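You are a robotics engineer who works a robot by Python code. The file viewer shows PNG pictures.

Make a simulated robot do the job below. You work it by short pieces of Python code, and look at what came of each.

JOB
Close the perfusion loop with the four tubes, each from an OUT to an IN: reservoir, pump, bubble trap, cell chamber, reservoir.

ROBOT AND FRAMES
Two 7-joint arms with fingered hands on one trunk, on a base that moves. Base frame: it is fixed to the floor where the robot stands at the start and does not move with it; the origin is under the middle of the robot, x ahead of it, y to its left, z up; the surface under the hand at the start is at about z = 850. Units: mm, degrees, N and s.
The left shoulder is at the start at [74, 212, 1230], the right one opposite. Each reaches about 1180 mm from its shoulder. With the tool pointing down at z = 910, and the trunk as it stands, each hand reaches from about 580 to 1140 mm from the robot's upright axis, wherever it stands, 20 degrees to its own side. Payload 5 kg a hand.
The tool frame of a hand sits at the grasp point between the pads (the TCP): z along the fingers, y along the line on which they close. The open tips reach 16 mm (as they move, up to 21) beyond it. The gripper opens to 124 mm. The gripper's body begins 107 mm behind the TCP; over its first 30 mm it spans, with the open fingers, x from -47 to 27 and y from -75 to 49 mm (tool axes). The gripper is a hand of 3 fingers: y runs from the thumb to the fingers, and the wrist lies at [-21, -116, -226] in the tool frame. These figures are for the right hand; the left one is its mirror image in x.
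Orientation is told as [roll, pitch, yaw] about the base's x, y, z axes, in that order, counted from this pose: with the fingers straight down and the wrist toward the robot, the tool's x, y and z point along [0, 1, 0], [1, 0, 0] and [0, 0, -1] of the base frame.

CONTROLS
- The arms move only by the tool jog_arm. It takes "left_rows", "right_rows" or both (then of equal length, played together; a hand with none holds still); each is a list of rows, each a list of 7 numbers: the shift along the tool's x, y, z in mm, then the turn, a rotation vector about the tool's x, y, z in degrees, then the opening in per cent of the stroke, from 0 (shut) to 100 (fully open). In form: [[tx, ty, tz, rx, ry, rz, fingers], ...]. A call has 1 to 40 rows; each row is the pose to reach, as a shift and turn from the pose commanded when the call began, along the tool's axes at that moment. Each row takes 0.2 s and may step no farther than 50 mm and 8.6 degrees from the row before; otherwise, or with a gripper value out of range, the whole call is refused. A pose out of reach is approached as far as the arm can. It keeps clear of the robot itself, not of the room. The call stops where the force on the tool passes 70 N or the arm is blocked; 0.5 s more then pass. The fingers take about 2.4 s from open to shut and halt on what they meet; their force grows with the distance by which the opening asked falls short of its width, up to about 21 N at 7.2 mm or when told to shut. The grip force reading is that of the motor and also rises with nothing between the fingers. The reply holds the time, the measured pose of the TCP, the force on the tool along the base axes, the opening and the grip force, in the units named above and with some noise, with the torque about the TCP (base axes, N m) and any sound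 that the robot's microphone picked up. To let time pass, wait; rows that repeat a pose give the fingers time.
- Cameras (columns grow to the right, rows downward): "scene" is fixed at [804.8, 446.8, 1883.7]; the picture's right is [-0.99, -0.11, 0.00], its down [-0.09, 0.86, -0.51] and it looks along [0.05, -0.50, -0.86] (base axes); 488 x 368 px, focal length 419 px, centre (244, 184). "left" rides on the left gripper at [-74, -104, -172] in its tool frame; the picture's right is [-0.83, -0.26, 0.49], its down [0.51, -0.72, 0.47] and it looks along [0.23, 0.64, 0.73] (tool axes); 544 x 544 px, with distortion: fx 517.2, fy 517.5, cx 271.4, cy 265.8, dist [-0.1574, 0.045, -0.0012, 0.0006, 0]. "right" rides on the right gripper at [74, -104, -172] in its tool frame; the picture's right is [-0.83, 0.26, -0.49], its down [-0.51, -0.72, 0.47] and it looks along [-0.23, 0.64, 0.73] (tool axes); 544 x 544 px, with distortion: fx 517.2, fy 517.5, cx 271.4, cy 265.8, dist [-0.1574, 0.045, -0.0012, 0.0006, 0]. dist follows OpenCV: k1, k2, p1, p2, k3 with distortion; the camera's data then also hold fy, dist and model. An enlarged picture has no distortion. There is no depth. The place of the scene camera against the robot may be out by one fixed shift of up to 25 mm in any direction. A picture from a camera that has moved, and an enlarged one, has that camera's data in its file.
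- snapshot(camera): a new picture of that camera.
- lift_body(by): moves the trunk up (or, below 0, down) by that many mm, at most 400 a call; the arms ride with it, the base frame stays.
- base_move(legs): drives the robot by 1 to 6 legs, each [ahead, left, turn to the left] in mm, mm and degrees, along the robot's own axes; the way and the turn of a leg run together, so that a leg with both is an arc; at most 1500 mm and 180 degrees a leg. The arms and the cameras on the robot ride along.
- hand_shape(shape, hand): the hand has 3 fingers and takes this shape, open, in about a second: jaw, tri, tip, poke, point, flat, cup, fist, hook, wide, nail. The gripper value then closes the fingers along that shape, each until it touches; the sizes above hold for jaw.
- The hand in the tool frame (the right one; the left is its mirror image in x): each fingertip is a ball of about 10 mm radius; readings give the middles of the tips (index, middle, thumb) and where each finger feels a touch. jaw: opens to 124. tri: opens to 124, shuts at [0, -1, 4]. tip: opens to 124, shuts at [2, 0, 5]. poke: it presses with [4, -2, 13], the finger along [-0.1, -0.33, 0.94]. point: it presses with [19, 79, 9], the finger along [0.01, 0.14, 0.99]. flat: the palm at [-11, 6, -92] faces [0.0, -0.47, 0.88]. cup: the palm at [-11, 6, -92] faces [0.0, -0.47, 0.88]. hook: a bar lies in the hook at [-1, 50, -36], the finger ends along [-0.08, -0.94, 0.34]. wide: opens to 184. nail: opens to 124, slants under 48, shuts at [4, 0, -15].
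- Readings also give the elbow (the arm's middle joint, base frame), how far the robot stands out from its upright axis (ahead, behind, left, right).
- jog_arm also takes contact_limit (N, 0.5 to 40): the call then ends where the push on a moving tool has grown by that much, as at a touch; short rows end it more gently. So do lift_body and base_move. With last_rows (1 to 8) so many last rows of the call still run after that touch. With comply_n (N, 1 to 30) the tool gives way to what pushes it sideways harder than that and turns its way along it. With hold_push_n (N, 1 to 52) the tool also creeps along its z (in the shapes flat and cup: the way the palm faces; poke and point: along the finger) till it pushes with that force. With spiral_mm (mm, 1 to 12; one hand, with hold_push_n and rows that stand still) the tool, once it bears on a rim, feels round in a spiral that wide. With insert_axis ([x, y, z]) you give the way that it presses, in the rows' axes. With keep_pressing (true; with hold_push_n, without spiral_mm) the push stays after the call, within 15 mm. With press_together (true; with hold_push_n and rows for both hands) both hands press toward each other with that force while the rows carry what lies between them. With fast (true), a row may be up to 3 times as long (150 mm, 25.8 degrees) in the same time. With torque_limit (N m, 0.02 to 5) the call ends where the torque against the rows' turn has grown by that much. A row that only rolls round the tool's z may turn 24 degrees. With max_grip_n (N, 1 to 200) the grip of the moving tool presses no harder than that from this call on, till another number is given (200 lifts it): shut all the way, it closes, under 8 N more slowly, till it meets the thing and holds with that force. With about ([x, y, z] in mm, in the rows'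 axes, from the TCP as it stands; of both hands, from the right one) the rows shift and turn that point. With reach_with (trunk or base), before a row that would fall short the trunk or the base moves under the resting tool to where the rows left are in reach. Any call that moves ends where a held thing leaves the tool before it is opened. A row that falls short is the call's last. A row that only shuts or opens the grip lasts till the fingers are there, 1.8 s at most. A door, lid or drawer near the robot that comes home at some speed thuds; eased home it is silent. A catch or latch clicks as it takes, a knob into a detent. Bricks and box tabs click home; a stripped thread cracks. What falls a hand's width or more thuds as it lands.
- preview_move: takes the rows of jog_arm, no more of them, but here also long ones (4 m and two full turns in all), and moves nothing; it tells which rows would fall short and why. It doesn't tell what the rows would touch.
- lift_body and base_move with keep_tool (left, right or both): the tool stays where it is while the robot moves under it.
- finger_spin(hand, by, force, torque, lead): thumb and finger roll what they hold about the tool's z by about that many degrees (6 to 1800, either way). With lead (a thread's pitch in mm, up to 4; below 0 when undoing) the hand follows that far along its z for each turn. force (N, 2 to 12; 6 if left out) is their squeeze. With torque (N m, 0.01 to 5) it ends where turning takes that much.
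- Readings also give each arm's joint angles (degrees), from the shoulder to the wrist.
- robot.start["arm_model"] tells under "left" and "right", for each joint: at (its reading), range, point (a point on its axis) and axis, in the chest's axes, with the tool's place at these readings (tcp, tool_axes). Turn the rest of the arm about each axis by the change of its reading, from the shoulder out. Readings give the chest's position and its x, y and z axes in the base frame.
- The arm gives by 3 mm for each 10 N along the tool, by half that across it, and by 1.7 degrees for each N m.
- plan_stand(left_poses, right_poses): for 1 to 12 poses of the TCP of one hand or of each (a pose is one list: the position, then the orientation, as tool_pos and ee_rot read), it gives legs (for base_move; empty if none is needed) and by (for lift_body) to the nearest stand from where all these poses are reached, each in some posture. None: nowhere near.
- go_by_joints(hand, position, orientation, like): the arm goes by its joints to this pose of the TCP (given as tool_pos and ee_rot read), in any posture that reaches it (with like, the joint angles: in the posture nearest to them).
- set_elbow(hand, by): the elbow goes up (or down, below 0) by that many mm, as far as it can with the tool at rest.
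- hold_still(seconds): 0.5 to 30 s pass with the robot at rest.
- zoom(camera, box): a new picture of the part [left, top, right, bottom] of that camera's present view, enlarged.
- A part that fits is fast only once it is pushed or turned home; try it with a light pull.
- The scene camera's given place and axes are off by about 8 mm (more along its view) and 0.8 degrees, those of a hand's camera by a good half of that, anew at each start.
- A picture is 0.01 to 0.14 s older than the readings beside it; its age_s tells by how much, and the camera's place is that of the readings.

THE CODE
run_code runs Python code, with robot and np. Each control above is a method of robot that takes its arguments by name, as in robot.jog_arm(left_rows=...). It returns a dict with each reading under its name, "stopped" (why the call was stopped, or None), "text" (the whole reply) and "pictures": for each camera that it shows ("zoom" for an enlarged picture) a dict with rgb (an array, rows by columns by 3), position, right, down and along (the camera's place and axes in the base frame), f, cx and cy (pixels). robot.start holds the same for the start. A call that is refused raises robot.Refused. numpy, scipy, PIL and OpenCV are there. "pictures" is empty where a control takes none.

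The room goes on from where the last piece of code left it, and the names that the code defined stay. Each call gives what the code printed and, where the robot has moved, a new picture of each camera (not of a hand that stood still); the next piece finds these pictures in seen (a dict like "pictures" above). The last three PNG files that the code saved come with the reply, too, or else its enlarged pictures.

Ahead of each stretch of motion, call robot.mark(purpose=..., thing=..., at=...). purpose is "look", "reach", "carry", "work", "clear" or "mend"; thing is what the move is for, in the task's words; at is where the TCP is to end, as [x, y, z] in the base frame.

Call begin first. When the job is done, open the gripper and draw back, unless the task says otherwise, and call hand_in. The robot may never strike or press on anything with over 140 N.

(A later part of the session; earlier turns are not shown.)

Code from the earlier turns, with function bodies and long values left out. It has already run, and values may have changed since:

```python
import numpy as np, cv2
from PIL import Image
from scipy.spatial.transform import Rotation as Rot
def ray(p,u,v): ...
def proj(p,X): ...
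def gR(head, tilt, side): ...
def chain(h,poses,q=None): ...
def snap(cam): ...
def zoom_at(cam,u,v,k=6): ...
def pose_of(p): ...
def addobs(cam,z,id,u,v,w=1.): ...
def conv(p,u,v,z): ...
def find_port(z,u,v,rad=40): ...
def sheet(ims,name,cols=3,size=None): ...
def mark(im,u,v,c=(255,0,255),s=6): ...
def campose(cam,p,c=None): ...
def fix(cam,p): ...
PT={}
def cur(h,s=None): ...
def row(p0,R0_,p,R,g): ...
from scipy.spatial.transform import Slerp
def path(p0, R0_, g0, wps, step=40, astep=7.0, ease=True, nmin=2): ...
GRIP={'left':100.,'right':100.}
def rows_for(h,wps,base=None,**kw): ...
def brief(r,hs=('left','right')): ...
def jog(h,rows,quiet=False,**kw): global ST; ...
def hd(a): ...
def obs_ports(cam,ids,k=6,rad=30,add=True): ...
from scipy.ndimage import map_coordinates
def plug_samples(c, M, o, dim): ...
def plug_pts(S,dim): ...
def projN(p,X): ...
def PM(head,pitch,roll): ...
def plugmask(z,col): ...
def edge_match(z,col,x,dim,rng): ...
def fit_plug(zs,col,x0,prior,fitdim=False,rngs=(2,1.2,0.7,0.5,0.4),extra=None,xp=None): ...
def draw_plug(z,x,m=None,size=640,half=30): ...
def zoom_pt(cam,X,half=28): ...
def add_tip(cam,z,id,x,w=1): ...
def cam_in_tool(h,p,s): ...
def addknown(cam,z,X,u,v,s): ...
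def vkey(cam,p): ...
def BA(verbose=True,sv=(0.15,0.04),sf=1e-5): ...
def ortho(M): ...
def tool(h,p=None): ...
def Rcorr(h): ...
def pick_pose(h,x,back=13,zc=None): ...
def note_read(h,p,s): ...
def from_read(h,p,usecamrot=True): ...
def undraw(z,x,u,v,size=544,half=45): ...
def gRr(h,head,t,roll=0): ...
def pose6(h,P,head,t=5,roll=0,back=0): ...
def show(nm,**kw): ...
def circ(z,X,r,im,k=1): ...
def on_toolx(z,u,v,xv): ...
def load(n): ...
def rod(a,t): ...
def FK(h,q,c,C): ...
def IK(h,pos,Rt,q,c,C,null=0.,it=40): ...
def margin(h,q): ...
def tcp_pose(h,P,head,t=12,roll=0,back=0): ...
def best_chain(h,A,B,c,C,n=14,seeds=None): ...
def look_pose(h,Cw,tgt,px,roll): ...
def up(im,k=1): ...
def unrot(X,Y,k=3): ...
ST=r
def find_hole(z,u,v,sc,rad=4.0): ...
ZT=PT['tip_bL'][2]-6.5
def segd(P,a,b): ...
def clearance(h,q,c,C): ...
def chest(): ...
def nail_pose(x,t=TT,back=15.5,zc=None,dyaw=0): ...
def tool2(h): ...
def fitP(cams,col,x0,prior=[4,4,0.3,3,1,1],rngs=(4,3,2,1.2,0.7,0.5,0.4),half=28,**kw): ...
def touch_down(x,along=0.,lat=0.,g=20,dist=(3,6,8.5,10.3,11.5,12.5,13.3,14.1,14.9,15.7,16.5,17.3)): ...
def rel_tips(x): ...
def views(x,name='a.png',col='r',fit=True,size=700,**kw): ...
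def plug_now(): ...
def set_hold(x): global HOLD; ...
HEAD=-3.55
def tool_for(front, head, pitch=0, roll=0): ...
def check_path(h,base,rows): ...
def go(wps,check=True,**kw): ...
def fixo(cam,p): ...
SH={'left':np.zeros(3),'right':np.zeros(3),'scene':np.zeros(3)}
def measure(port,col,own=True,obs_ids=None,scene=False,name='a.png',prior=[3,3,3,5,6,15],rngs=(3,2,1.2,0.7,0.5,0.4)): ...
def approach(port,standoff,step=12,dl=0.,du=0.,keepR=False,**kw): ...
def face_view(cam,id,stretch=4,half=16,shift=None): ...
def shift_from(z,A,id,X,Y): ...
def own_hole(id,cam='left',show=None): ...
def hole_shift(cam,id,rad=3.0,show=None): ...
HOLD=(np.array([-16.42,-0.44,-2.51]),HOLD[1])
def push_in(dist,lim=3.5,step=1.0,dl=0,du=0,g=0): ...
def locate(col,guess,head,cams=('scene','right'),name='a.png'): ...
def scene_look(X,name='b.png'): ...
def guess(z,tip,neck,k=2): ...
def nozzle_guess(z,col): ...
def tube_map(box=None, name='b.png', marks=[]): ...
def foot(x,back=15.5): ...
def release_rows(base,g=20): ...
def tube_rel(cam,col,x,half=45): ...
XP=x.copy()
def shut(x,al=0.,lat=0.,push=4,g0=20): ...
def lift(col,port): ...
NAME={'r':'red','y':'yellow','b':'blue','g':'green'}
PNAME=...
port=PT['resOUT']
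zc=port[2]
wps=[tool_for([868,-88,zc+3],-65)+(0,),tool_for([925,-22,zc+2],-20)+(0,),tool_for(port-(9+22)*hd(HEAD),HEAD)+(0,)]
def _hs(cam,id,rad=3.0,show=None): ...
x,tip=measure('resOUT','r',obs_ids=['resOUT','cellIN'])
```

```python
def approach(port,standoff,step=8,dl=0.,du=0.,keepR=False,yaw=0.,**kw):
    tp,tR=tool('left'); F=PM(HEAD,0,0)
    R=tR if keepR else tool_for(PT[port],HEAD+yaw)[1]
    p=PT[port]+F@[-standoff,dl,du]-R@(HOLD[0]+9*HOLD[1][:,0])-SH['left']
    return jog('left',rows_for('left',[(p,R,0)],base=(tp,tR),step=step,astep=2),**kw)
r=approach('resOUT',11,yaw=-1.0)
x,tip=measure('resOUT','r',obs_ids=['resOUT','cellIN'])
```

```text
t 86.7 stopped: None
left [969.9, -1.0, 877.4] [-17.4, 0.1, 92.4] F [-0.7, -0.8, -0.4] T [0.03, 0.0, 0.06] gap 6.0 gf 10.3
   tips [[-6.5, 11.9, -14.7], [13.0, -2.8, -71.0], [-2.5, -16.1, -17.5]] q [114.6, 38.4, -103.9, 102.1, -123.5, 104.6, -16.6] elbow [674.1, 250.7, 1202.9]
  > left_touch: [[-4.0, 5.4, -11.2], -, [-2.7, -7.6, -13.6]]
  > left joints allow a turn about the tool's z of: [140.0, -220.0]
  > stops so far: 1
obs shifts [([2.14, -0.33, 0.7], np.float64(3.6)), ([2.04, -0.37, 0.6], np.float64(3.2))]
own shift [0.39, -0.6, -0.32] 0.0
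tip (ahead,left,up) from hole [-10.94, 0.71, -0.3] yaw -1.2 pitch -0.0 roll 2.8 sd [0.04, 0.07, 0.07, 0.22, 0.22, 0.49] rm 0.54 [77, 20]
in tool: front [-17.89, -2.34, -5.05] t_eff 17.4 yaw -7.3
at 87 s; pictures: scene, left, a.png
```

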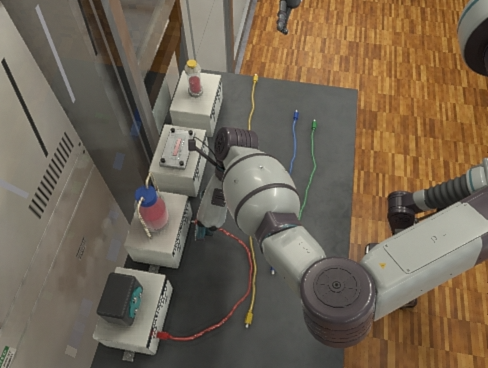

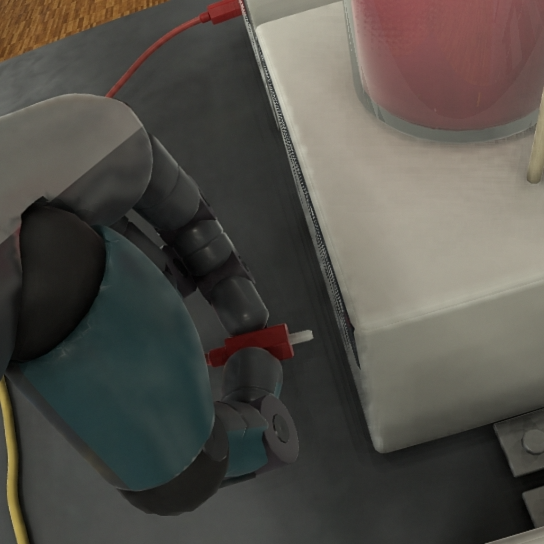

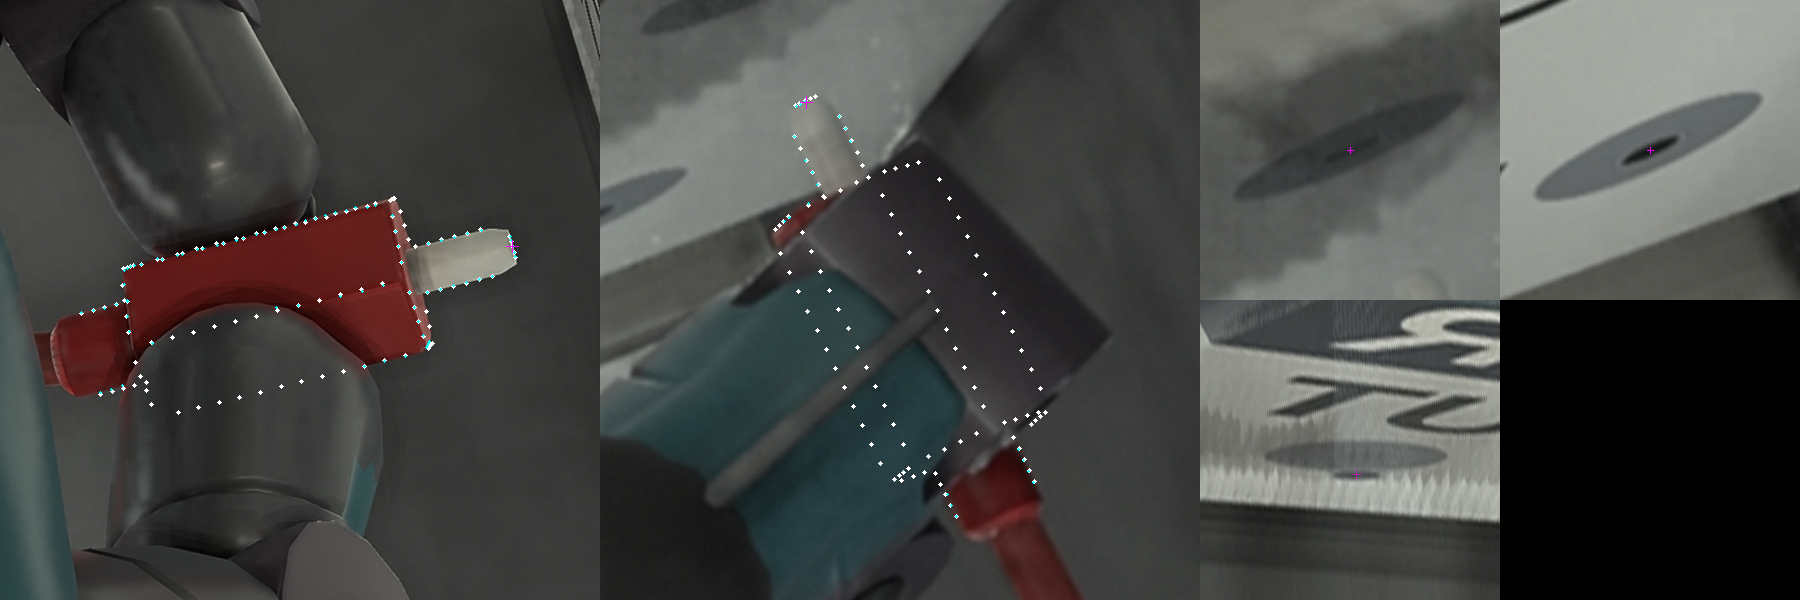

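```python
def enter(port,col,tip,lim=4):
    tp,tR=tool('left'); F=PM(HEAD,0,0); so=-tip[0]
    robot.mark(purpose='work',thing=f'{NAME[col]} tube plug into {PNAME[port]}',at=(cur('left')[0]+(so+9)*hd(HEAD)).tolist())
    ds=list(np.linspace(0,so-1.5,max(2,int(np.ceil((so-1.5)/3)))+1)[1:])+list(so+np.arange(-0.3,7.1,1.2))
    rows=[row(tp,tR,tp+F@[d,-tip[1]*min(1,(i+1)/2),-tip[2]*min(1,(i+1)/2)],tR,0) for i,d in enumerate(ds)]
    a=cur('left')[0]; r=jog('left',rows,contact_limit=lim); print('moved',F.T@(cur('left')[0]-a),'by cam',F.T@(tool('left')[0]-tp),'standoff was',round(so,1)); return r
r=enter('resOUT','r',tip)
x,tip=measure('resOUT','r',own=False,obs_ids=['cellIN','cellOUT'])
```

```text
t 89.4 stopped: stopped in row 11 (left hand): the force on the tool changed by as much as was asked; the commanded pose now lies on the row's line, as far along as the tool got
left [985.4, -4.6, 879.3] [-17.4, 0.1, 92.3] F [0.3, -1.6, -0.3] T [0.03, 0.0, -0.03] gap 4.4 gf 9.9
   tips [[-6.1, 10.5, -13.0], [13.0, -2.8, -71.0], [-2.5, -15.2, -15.9]] q [114.6, 37.4, -103.7, 99.6, -123.7, 103.9, -17.9] elbow [678.7, 242.5, 1204.3]
  > left_touch: [[-2.2, 4.3, -9.4], -, [-5.5, -9.0, -8.8]]
  > left joints allow a turn about the tool's z of: [140.0, -220.0]
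  > stops so far: 1
  > stopped in row 11 (left hand): the force on the tool changed by as much as was asked; the commanded pose now lies on the row's line, as far along as the tool got
moved [15.7 -2.6  1.9] by cam [14.9 -1.   0.6] standoff was 10.9
obs shifts [([2.12, -0.39, 0.59], np.float64(3.1)), ([1.85, -0.38, 0.49], np.float64(3.5))]
tip (ahead,left,up) from hole [2.73, -1.85, 3.57] yaw 1.0 pitch 2.0 roll -4.2 sd [0.06, 0.13, 0.18, 0.38, 0.45, 1.28] rm 0.73 [41, 7]
in tool: front [-17.43, -4.13, -8.22] t_eff 15.5 yaw -4.9
at 89 s; pictures: scene, left, a.png
```

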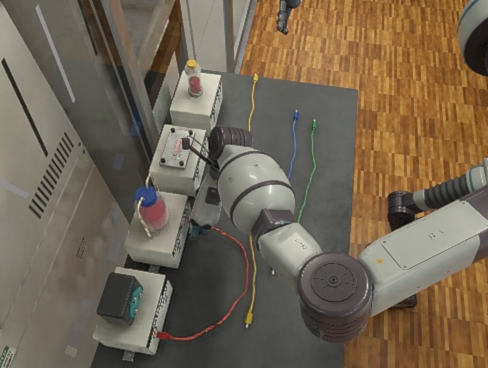

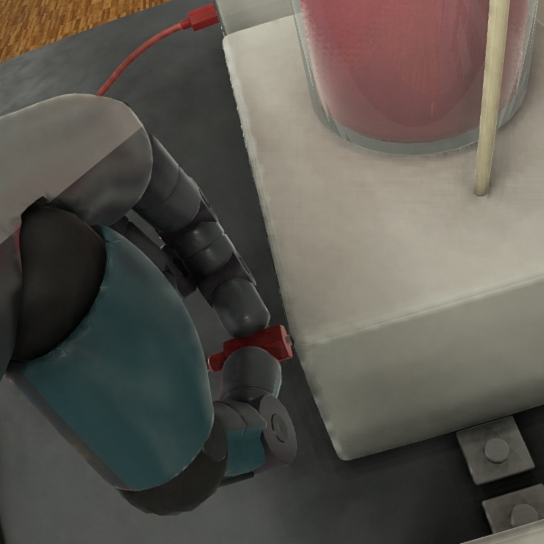

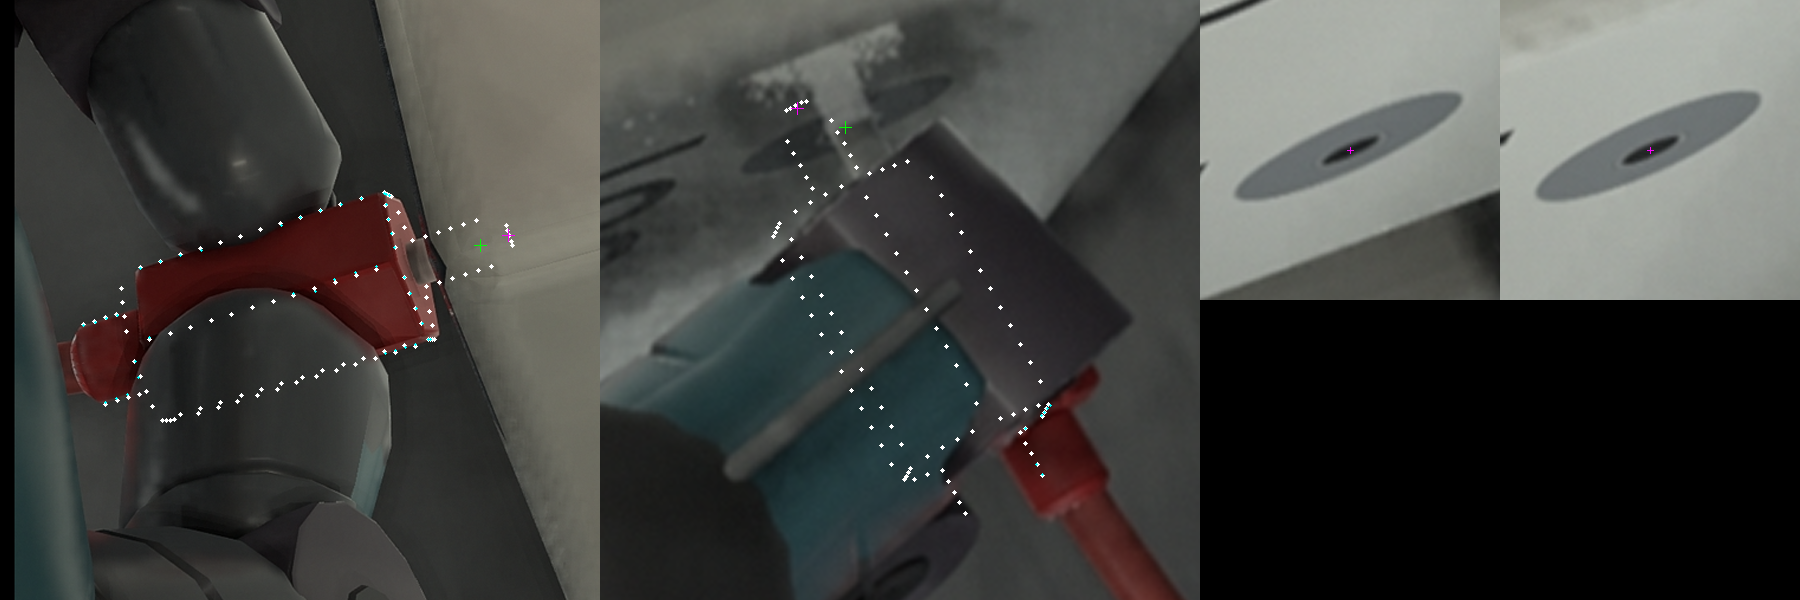

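```python
def side_view(port,name='b.png',half=35,size=900):
    # the watching camera's view, drawn in the upright plane through the port's axis (ahead to the right, up is up)
    F=PM(HEAD,0,0); z=fixo('right',zoom_pt('right',PT[port]-18*F[:,0],45)); z['position']=z['position']+SH['right']
    k=size/(2*half); ss=(np.arange(size)/k)-2*half+12; hh=20-(np.arange(int(40*k))/k)
    S_,H_=np.meshgrid(ss,hh); P=PT[port]+S_.ravel()[:,None]*F[:,0]+H_.ravel()[:,None]*F[:,2]; w=projN(z,P)
    im=np.stack([map_coordinates(z['rgb'][...,c].astype(float),[w[:,1],w[:,0]],order=3).reshape(S_.shape) for c in range(3)],-1); im=np.clip(im*1.5,0,255).astype(np.uint8).copy()
    for hv in (-3.6,0,3.6):
        for xx in range(0,size,14): cv2.circle(im,(xx,int((20-hv)*k)),1,(0,255,0) if hv==0 else (255,255,255),-1)
    for sv in (0,-24,-31): 
        for yy in range(0,im.shape[0],14): cv2.circle(im,(int((sv+2*half-12)*k),yy),1,(0,255,255),-1)
    if name: Image.fromarray(im).save(name)
    return im
side_view('resOUT','a.png');
```

```text
at 89 s; pictures: a.png
```

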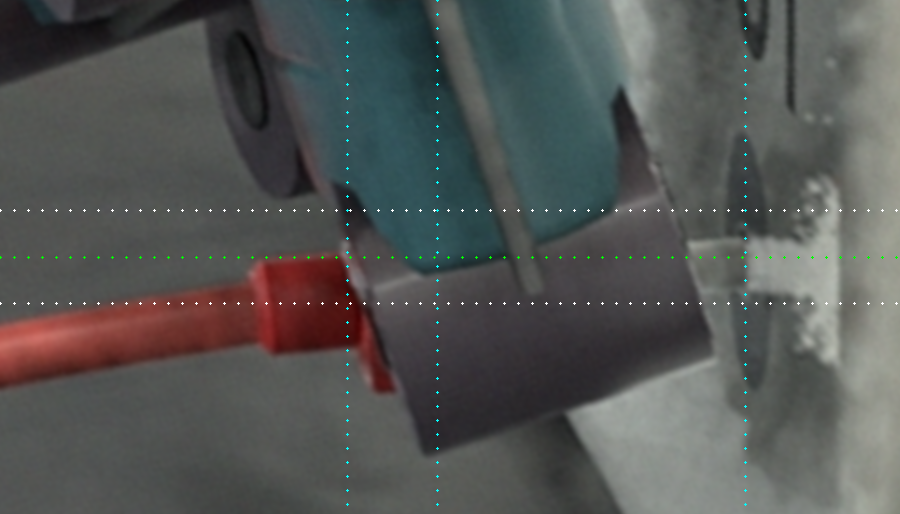

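```python
tp,tR=tool('left'); F=PM(HEAD,0,0)
rows=[row(tp,tR,tp+F@d,tR,0) for d in ([0.2,0,1.0],[0.8,0,2.0],[1.8,0,2.1],[2.8,0,2.1],[3.8,0,2.1],[4.8,0,2.1])]
r=jog('left',rows,contact_limit=8,max_grip_n=21)
im=side_view('resOUT',None); zl=zoom_at('left',255,350,5)
sheet([im,cv2.resize(zl['rgb'],(514,514))],'a.png',2)
```

```text
t 91.0 stopped: None
left [986.2, -3.9, 879.8] [-17.3, 0.0, 92.2] F [-5.9, -3.3, -2.2] T [0.03, -0.01, -0.1] gap 2.8 gf 21.1
   tips [[-6.1, 10.5, -13.0], [13.0, -2.8, -71.0], [-2.5, -15.2, -15.9]] q [114.7, 37.2, -103.6, 99.2, -123.6, 103.8, -18.4] elbow [679.5, 242.2, 1204.7]
  > left_touch: [[-1.5, 4.8, -8.2], -, [-6.1, -7.9, -7.8]]
  > left joints allow a turn about the tool's z of: [140.0, -220.0]
  > stops so far: 1
at 91 s; pictures: scene, a.png
```

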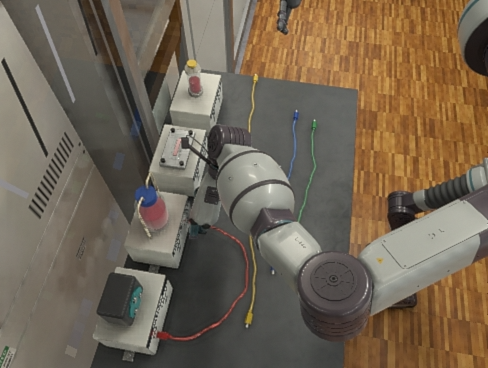

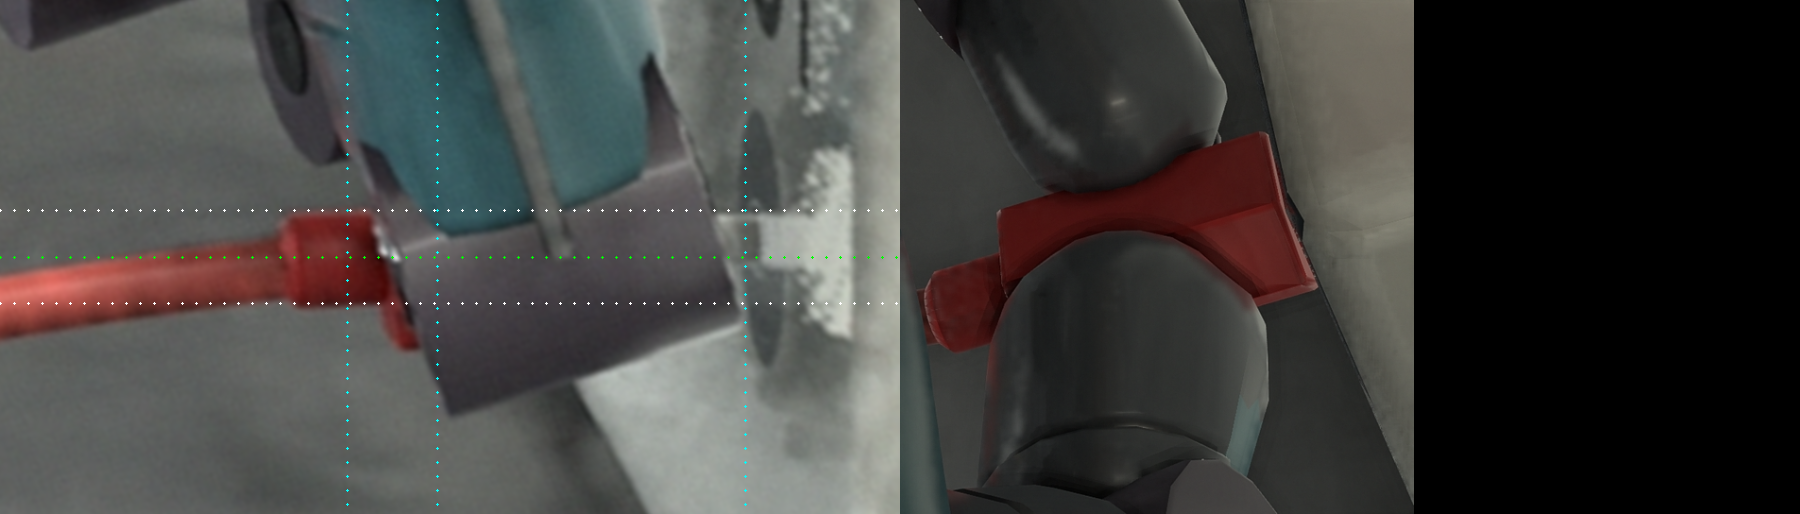

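```python
def reanchor(ids):
    ss=[hole_shift('right',i)[0] for i in ids]; SH['right']=np.mean(ss,0); return [s.round(2).tolist() for s in ss]
def look_in(port,ids,name='a.png'):
    print('anchor',reanchor(ids)); im=side_view(port,None); zl=zoom_at('left',255,350,5)
    sheet([im,cv2.resize(zl['rgb'],(514,514))],name,2)
r=push_in(4.0,lim=9,step=0.8,dl=-0.8,du=-0.2)
look_in('resOUT',['cellIN','cellOUT'])
```

```text
t 92.5 stopped: None
left [990.9, -4.5, 880.7] [-17.4, 0.0, 92.3] F [-8.1, -1.9, -1.5] T [0.01, -0.03, -0.04] gap 2.7 gf 20.8
   tips [[-6.1, 10.5, -13.0], [13.0, -2.8, -71.0], [-0.7, -13.8, -17.1]] q [114.7, 36.8, -103.5, 98.5, -123.5, 103.7, -18.7] elbow [680.2, 239.1, 1203.5]
  > left_touch: [[-3.5, 5.4, -9.1], -, [-3.3, -7.7, -9.4]]
  > left joints allow a turn about the tool's z of: [140.0, -220.0]
  > stops so far: 1
moved [ 4.7 -0.3  0.9] by cam [ 4.2 -0.4 -0.6]
anchor [[0.95, -0.56, -0.85], [0.81, -0.55, -0.77]]
at 92 s; pictures: scene, left, a.png
```

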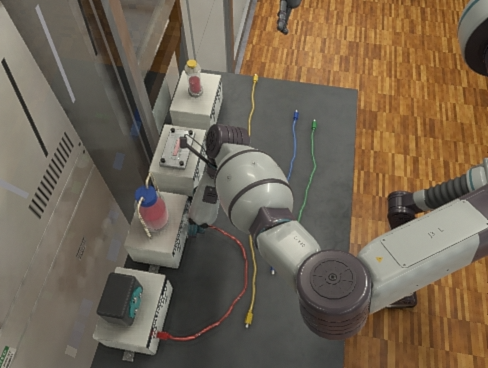

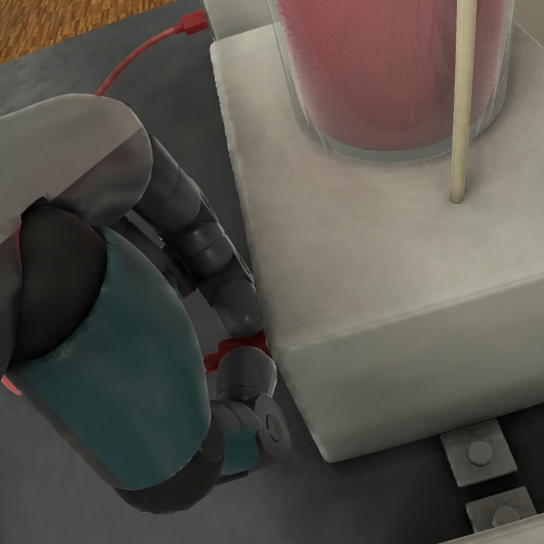

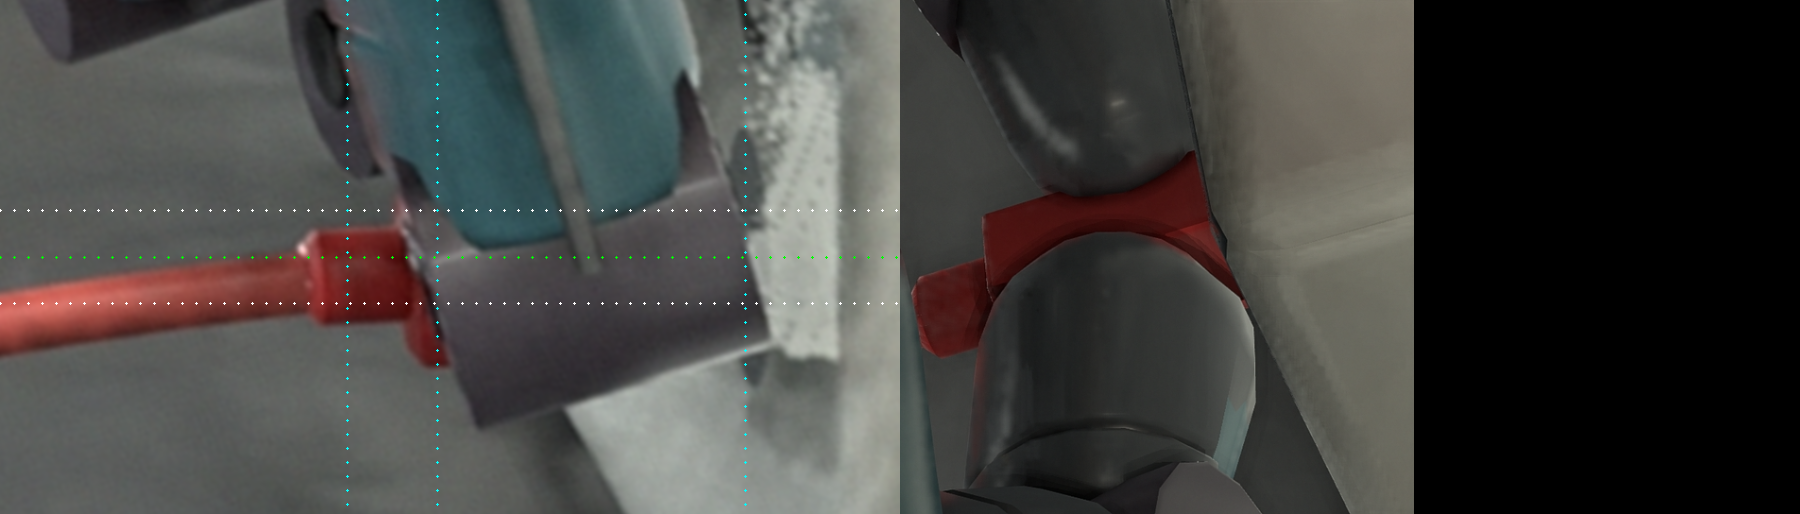

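```python
r=push_in(3.8,lim=None,step=0.95,du=0.2)
look_in('resOUT',['cellIN','cellOUT'])
```

```text
t 93.4 stopped: None
left [993.4, -6.3, 881.6] [-17.4, -0.1, 92.4] F [-11.3, -2.2, 0.1] T [0.03, -0.11, -0.04] gap 2.4 gf 21.4
   tips [[-6.1, 10.5, -13.0], [13.0, -2.8, -71.0], [-0.7, -13.8, -17.1]] q [114.7, 36.6, -103.5, 98.0, -123.5, 103.6, -18.9] elbow [683.2, 238.1, 1200.7]
  > left_touch: [[-3.1, 4.9, -8.7], -, [-4.5, -7.7, -9.7]]
  > left joints allow a turn about the tool's z of: [140.0, -220.0]
  > heard: snap
  > stops so far: 1
moved [ 2.6 -1.6  0.9] by cam [ 2.1 -1.   0.5]
anchor [[1.07, -0.61, -0.9], [0.93, -0.6, -0.83]]
at 93 s; pictures: scene, a.png
```

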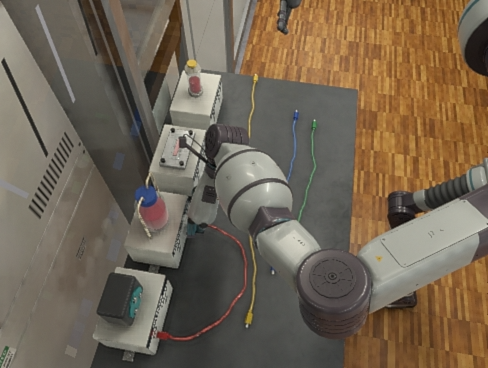

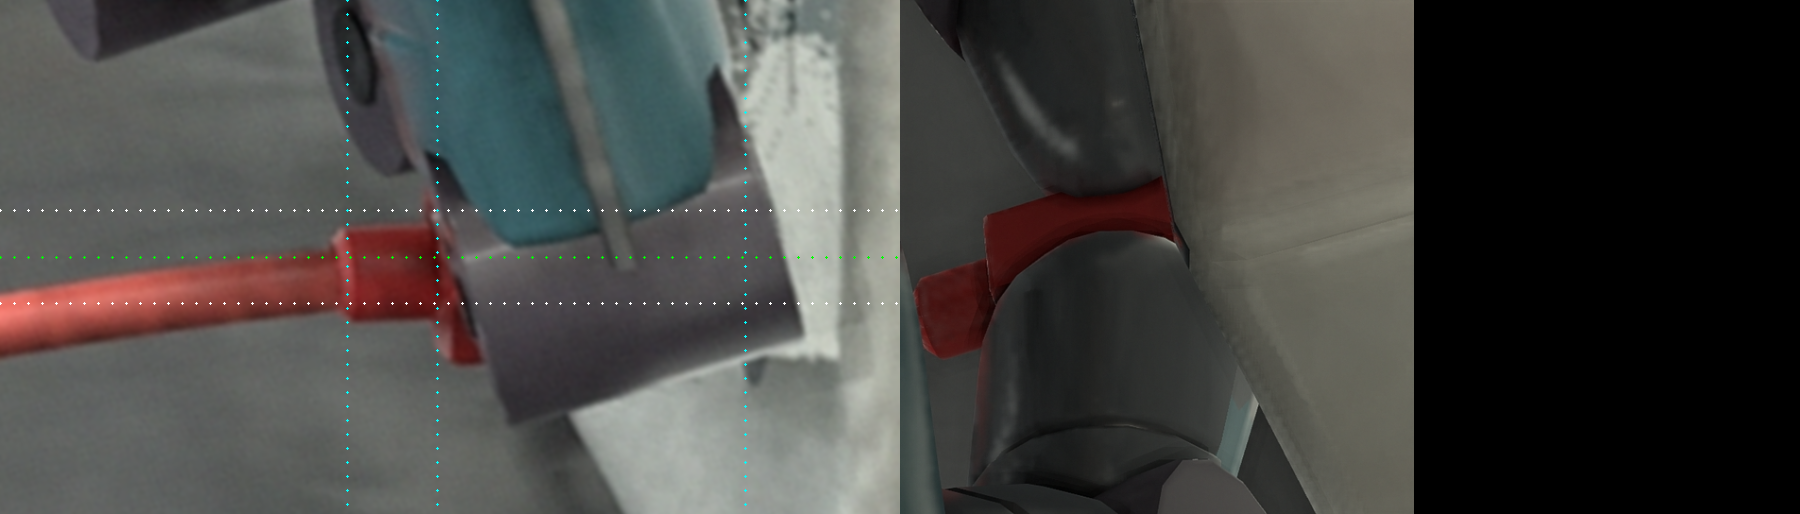

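```python
r=push_in(-7.0,lim=None,step=1.4)
look_in('resOUT',['cellIN','cellOUT'])
tube_map()
```

```text
t 94.8 stopped: None
left [991.2, -5.3, 879.9] [-17.3, 0.1, 92.3] F [2.5, -2.9, -3.1] T [0.06, 0.1, -0.13] gap 2.6 gf 20.8
   tips [[-6.1, 10.5, -13.0], [13.0, -2.8, -71.0], [-2.2, -15.3, -16.2]] q [114.7, 36.9, -103.5, 98.7, -123.6, 103.8, -18.6] elbow [682.9, 240.6, 1204.4]
  > left_touch: [[-5.5, 3.5, -8.0], -, [-6.3, -7.1, -8.7]]
  > left joints allow a turn about the tool's z of: [140.0, -220.0]
  > stops so far: 1
moved [-2.3  0.9 -1.7] by cam [-2.   0.1 -0.2]
anchor [[0.41, 0.0, 0.35], [0.2, 0.05, 0.3]]
at 95 s; pictures: scene, a.png, b.png
```

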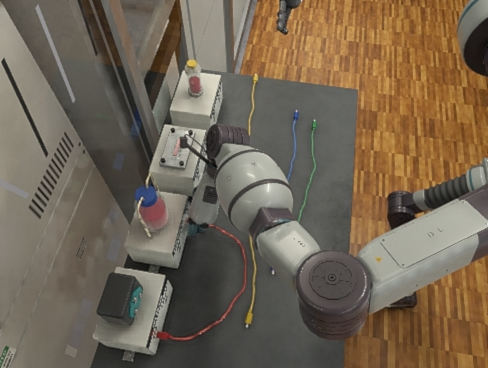

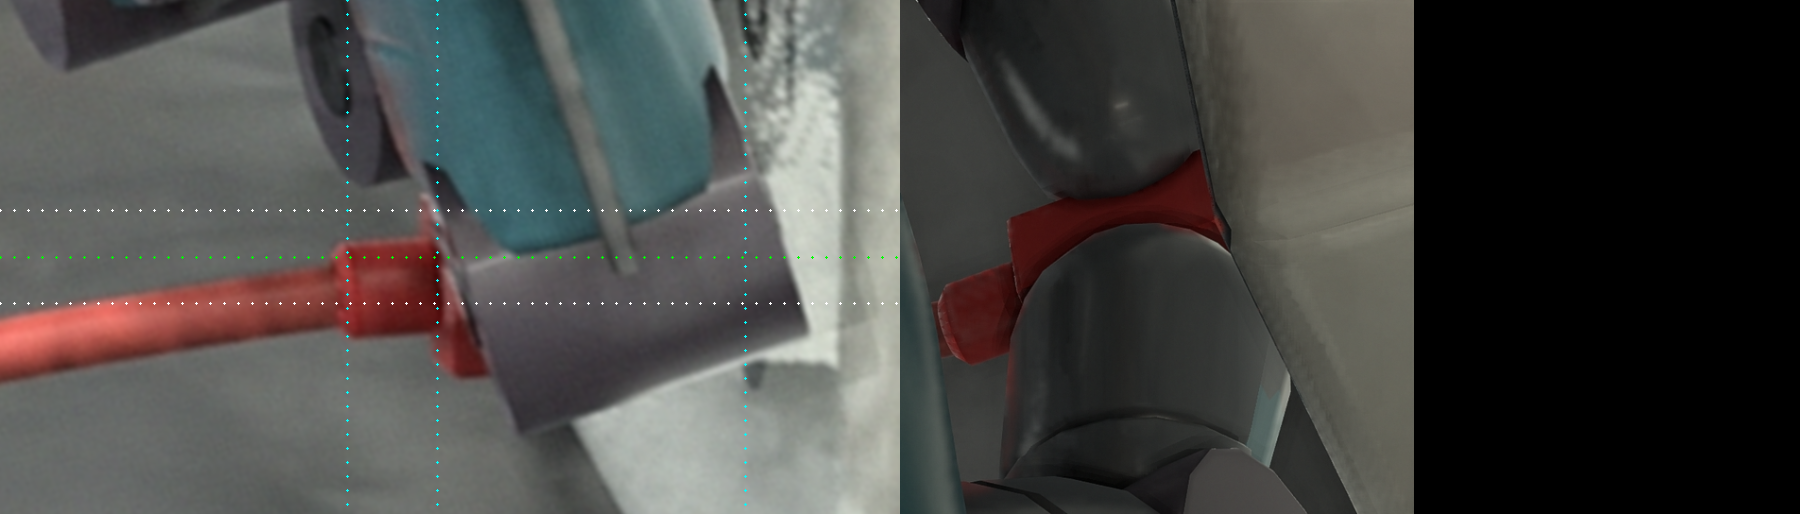

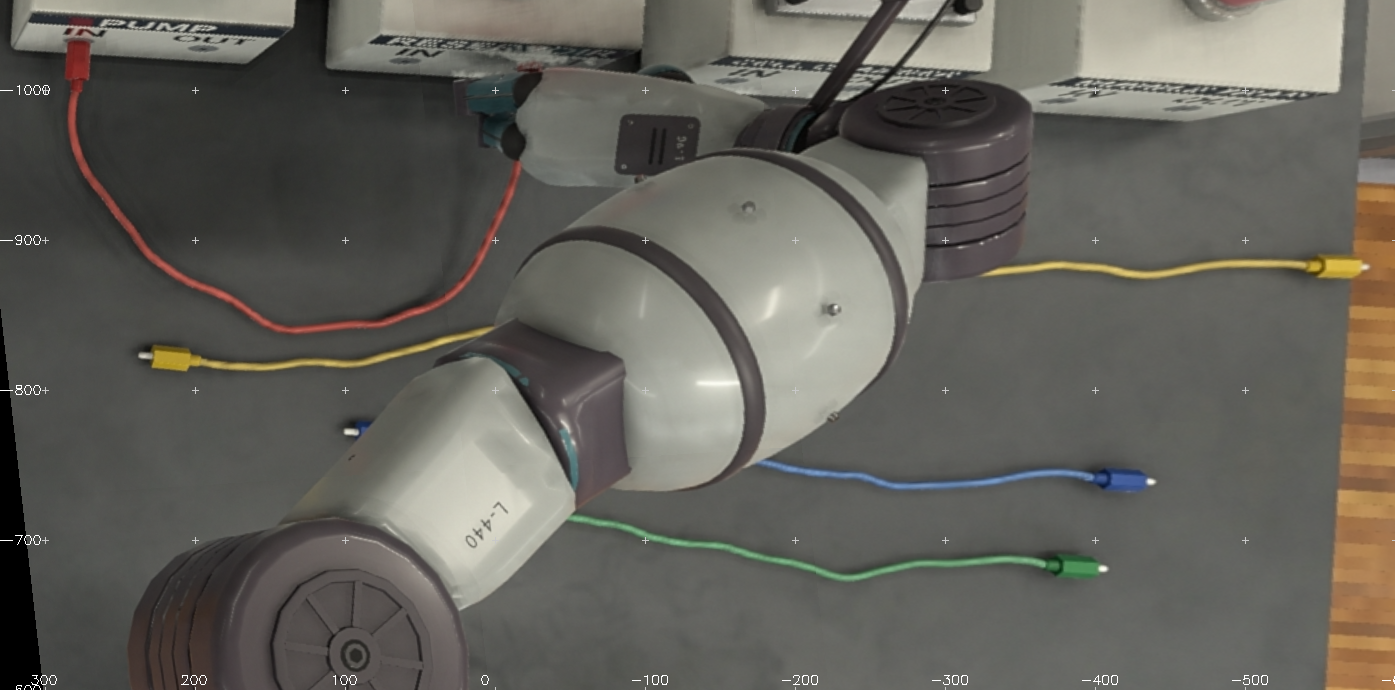

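```python
print(HOLD, SH, GRIP, NAME, PNAME); brief(ST)
```

```text
(array([-17.4,  -4.1,  -8.2]), array([[-1. , -0.1, -0.3],
       [-0.1,  1. ,  0.1],
       [ 0.3,  0.1, -1. ]])) {'left': array([ 0.4, -0.6, -0.3]), 'right': array([0.3, 0. , 0.3]), 'scene': array([0., 0., 0.])} {'left': 0.0, 'right': 100.0} {'r': 'red', 'y': 'yellow', 'b': 'blue', 'g': 'green'} {'pumpIN': 'pump IN', 'pumpOUT': 'pump OUT', 'resIN': 'reservoir IN', 'resOUT': 'reservoir OUT', 'cellIN': 'cell chamber IN', 'cellOUT': 'cell chamber OUT', 'bubIN': 'bubble trap IN', 'bubOUT': 'bubble trap OUT'}
t 94.8 stopped: None
left [991.2, -5.3, 879.9] [-17.3, 0.1, 92.3] F [2.5, -2.9, -3.1] T [0.06, 0.1, -0.13] gap 2.6 gf 20.8
   tips [[-6.1, 10.5, -13.0], [13.0, -2.8, -71.0], [-2.2, -15.3, -16.2]] q [114.7, 36.9, -103.5, 98.7, -123.6, 103.8, -18.6] elbow [682.9, 240.6, 1204.4]
right [769.8, -671.7, 1041.0] [106.9, 53.0, 21.2] F [-0.5, 0.4, -0.1] T [0.02, 0.01, -0.04] gap 123.8 gf 0.0
   tips [[9.4, 70.5, 3.5], [-16.2, 71.5, 5.8], [0.1, -72.3, 2.2]] q [-14.8, 86.9, 26.3, 96.6, -19.6, 66.7, -137.0] elbow [287.7, -919.4, 1208.4]
  > left_touch: [[-5.5, 3.5, -8.0], -, [-6.3, -7.1, -8.7]]
  > left joints allow a turn about the tool's z of: [140.0, -220.0]
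  > stops so far: 1
at 95 s; pictures: none, as the robot has not moved
```

```python
tube_map(None,'c.png')
zz=scene_look(np.array([821,215,0.])); g,h0=nozzle_guess(zz,'y'); XP=locate('y',g,h0,cams=('scene',))
```

```text
guess [821.2 216.7 855.1] [822.7 234.9 855.1] 85.4
plug [822.54, 229.59, 853.53, 84.42, -1.45, 1.06] rm 0.63 [105]
at 95 s; pictures: c.png, b.png, a.png
```

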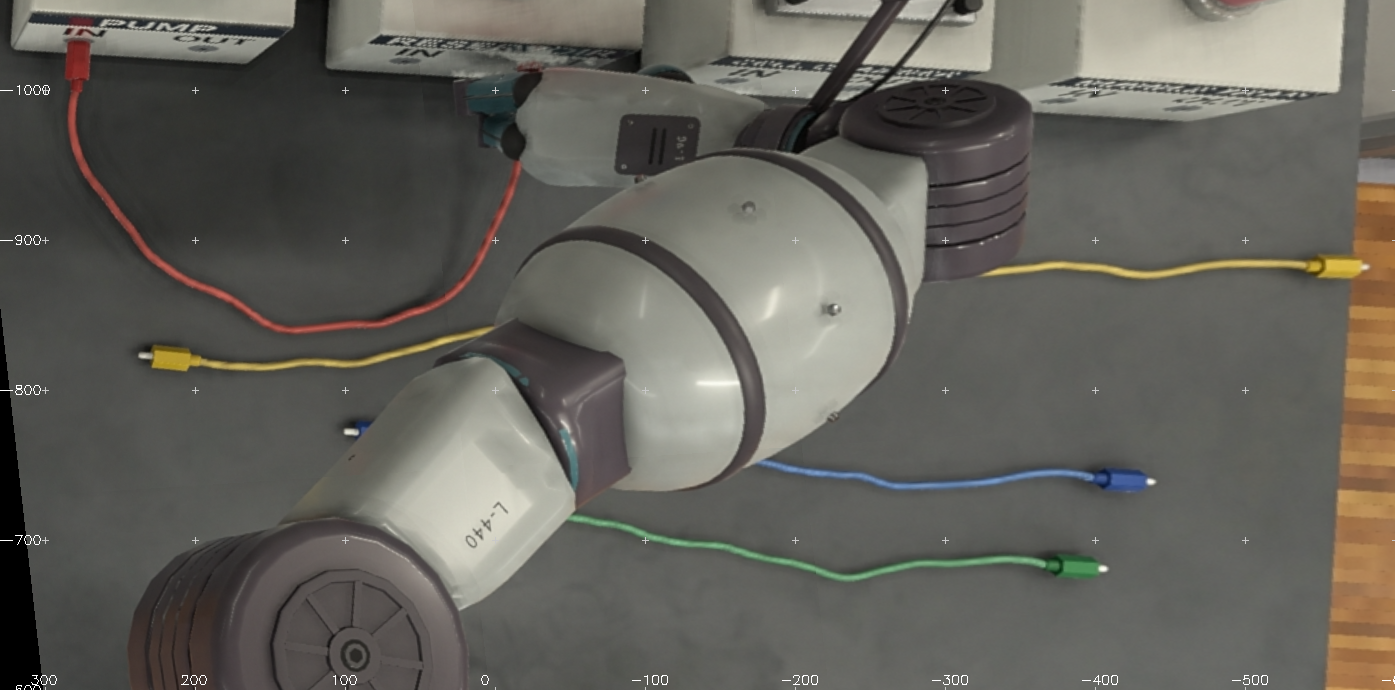

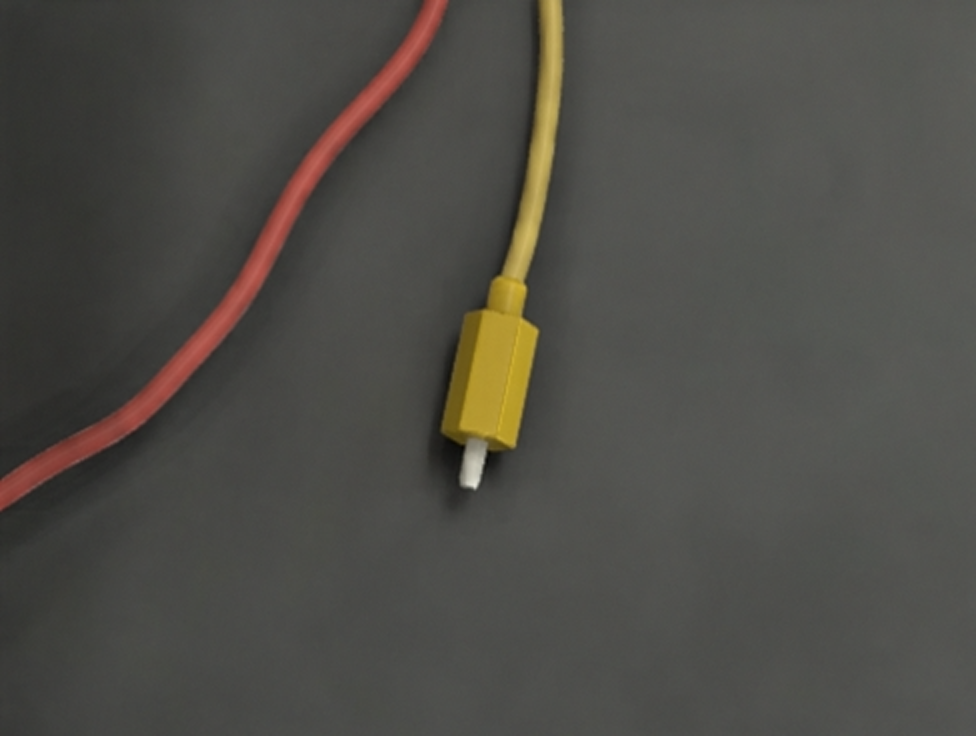

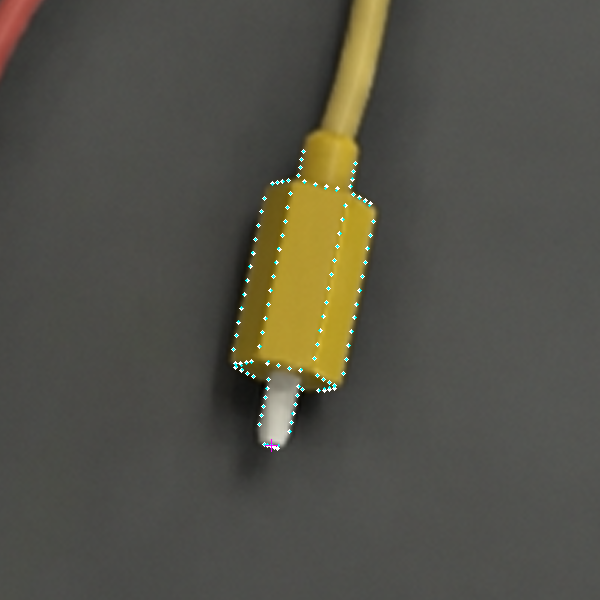

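```python
XP[2]=ZT+6.5; XP[4]=0; XP[5]=0
base=tool2('left'); p0,R=base
robot.mark(purpose='clear',thing='red tube plug in reservoir OUT',at=(p0+[-14,0,22]).tolist())
r=jog('left',release_rows(base),max_grip_n=5)
print(r['left_finger_gap'])
```

```text
t 97.5 stopped: None
left [992.6, -4.1, 881.5] [-17.3, 0.1, 92.3] F [-0.4, -0.7, 0.6] T [-0.01, -0.03, -0.02] gap 23.6 gf 0.1
   tips [[-3.7, 21.8, -13.6], [12.8, -4.9, -57.5], [-1.9, -22.5, -16.6]] q [114.7, 36.9, -103.4, 98.5, -123.5, 103.7, -18.9] elbow [682.1, 242.1, 1206.3]
  > left_mean force: [0.01, -0.32, 0.04]
  > right_mean force: [0.08, -0.3, 0.22]
  > left joints allow a turn about the tool's z of: [140.0, -220.0]
  > stops so far: 1
23.6
at 97 s; pictures: scene, left
```

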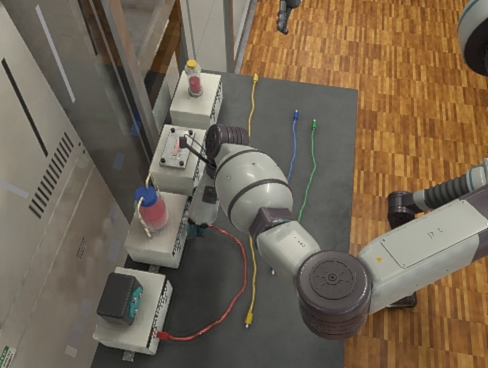

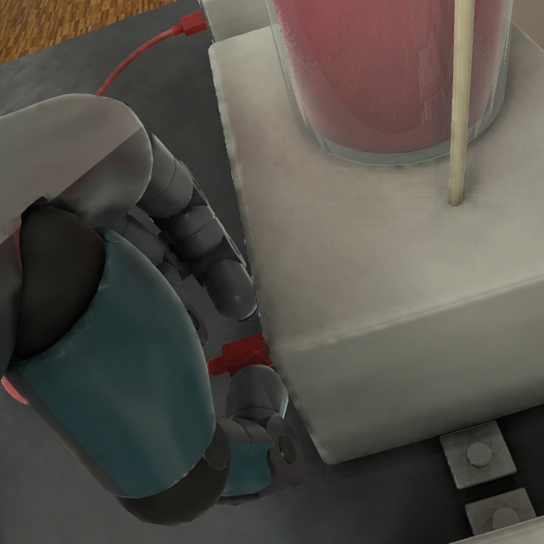

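```python
base=tool2('left'); p0,R=base
tcp,Rp=nail_pose(XP); print(tcp)
def Rmid(R0,R1,f): return Slerp([0,1],Rot.from_matrix([R0,R1]))(f).as_matrix()
wps=[(p0+[-14,0,22],R,20),(p0+[-55,15,58],Rmid(R,Rp,0.1),20),(np.array([870,140,tcp[2]+85]),Rmid(R,Rp,0.62),20),(tcp+[0,0,45],Rp,20),(tcp+[0,0,12],Rp,20)]
rows=rows_for('left',wps,base=base,step=30,astep=7); check_path('left',base,rows); print(robot.preview_move(left_rows=rows)['text'])
tube_map((720,1060,60,340),'c.png',marks=foot(XP))
```

```text
[820.3 215.3 845.9]
rows 17 clear {'wrist': 75, 'cam': 61, 'bulb': 137, 'flange': 100} margin 0 elbow y max 356 q end [ 117.   55. -109.   94.  -84.  110.   40.]
every row is in reach
left fingertips at the last pose, as now bent (base frame): [[798.0, 217.0, 872.0], [822.0, 185.0, 907.0], [842.0, 210.0, 873.0]]
at 97 s; pictures: scene, c.png
```

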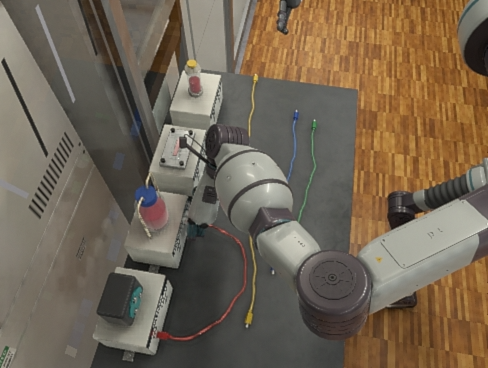

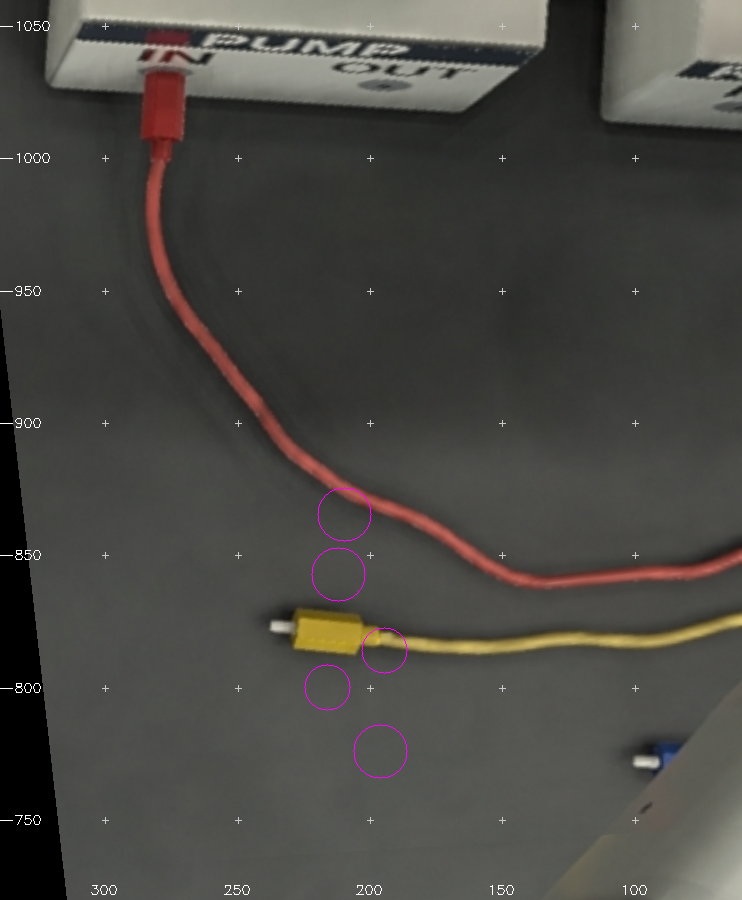

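```python
robot.mark(purpose='reach',thing='yellow tube plug for pump OUT',at=tcp.tolist())
r=go(wps,step=30,astep=7)
x=views(XP,col='y'); print(x, rel_tips(x))
```

```text
rows 17 clear {'wrist': 75, 'cam': 61, 'bulb': 137, 'flange': 100} margin 0 elbow y max 356 q end [ 117.   55. -109.   94.  -84.  110.   40.]
t 101.3 stopped: None
left [820.0, 214.3, 857.4] [-17.9, -0.1, 174.6] F [-0.5, 0.3, -0.2] T [-0.01, 0.0, 0.0] gap 23.6 gf 0.1
   tips [[-3.7, 21.8, -13.6], [12.8, -4.9, -57.5], [-1.9, -22.5, -16.6]] q [125.3, 52.1, -122.2, 93.5, -78.5, 103.6, 39.1] elbow [599.7, 342.0, 1258.3]
  > left joints allow a turn about the tool's z of: [210.0, -140.0]
  > stops so far: 1
plug [820.46, 229.86, 855.16, 84.58, -0.65, -0.17] sd [0.17, 0.04, 0.26, 0.28, 0.41, 0.49] rm 0.35 [73]
[820.5 229.9 855.2  84.6  -0.6  -0.2] [array([-16.3,  20.1,  16.4]), array([-45.9,  -6.6,  52.7]), array([-18.9, -24.2,  18.6])]
at 101 s; pictures: scene, left, a.png
```

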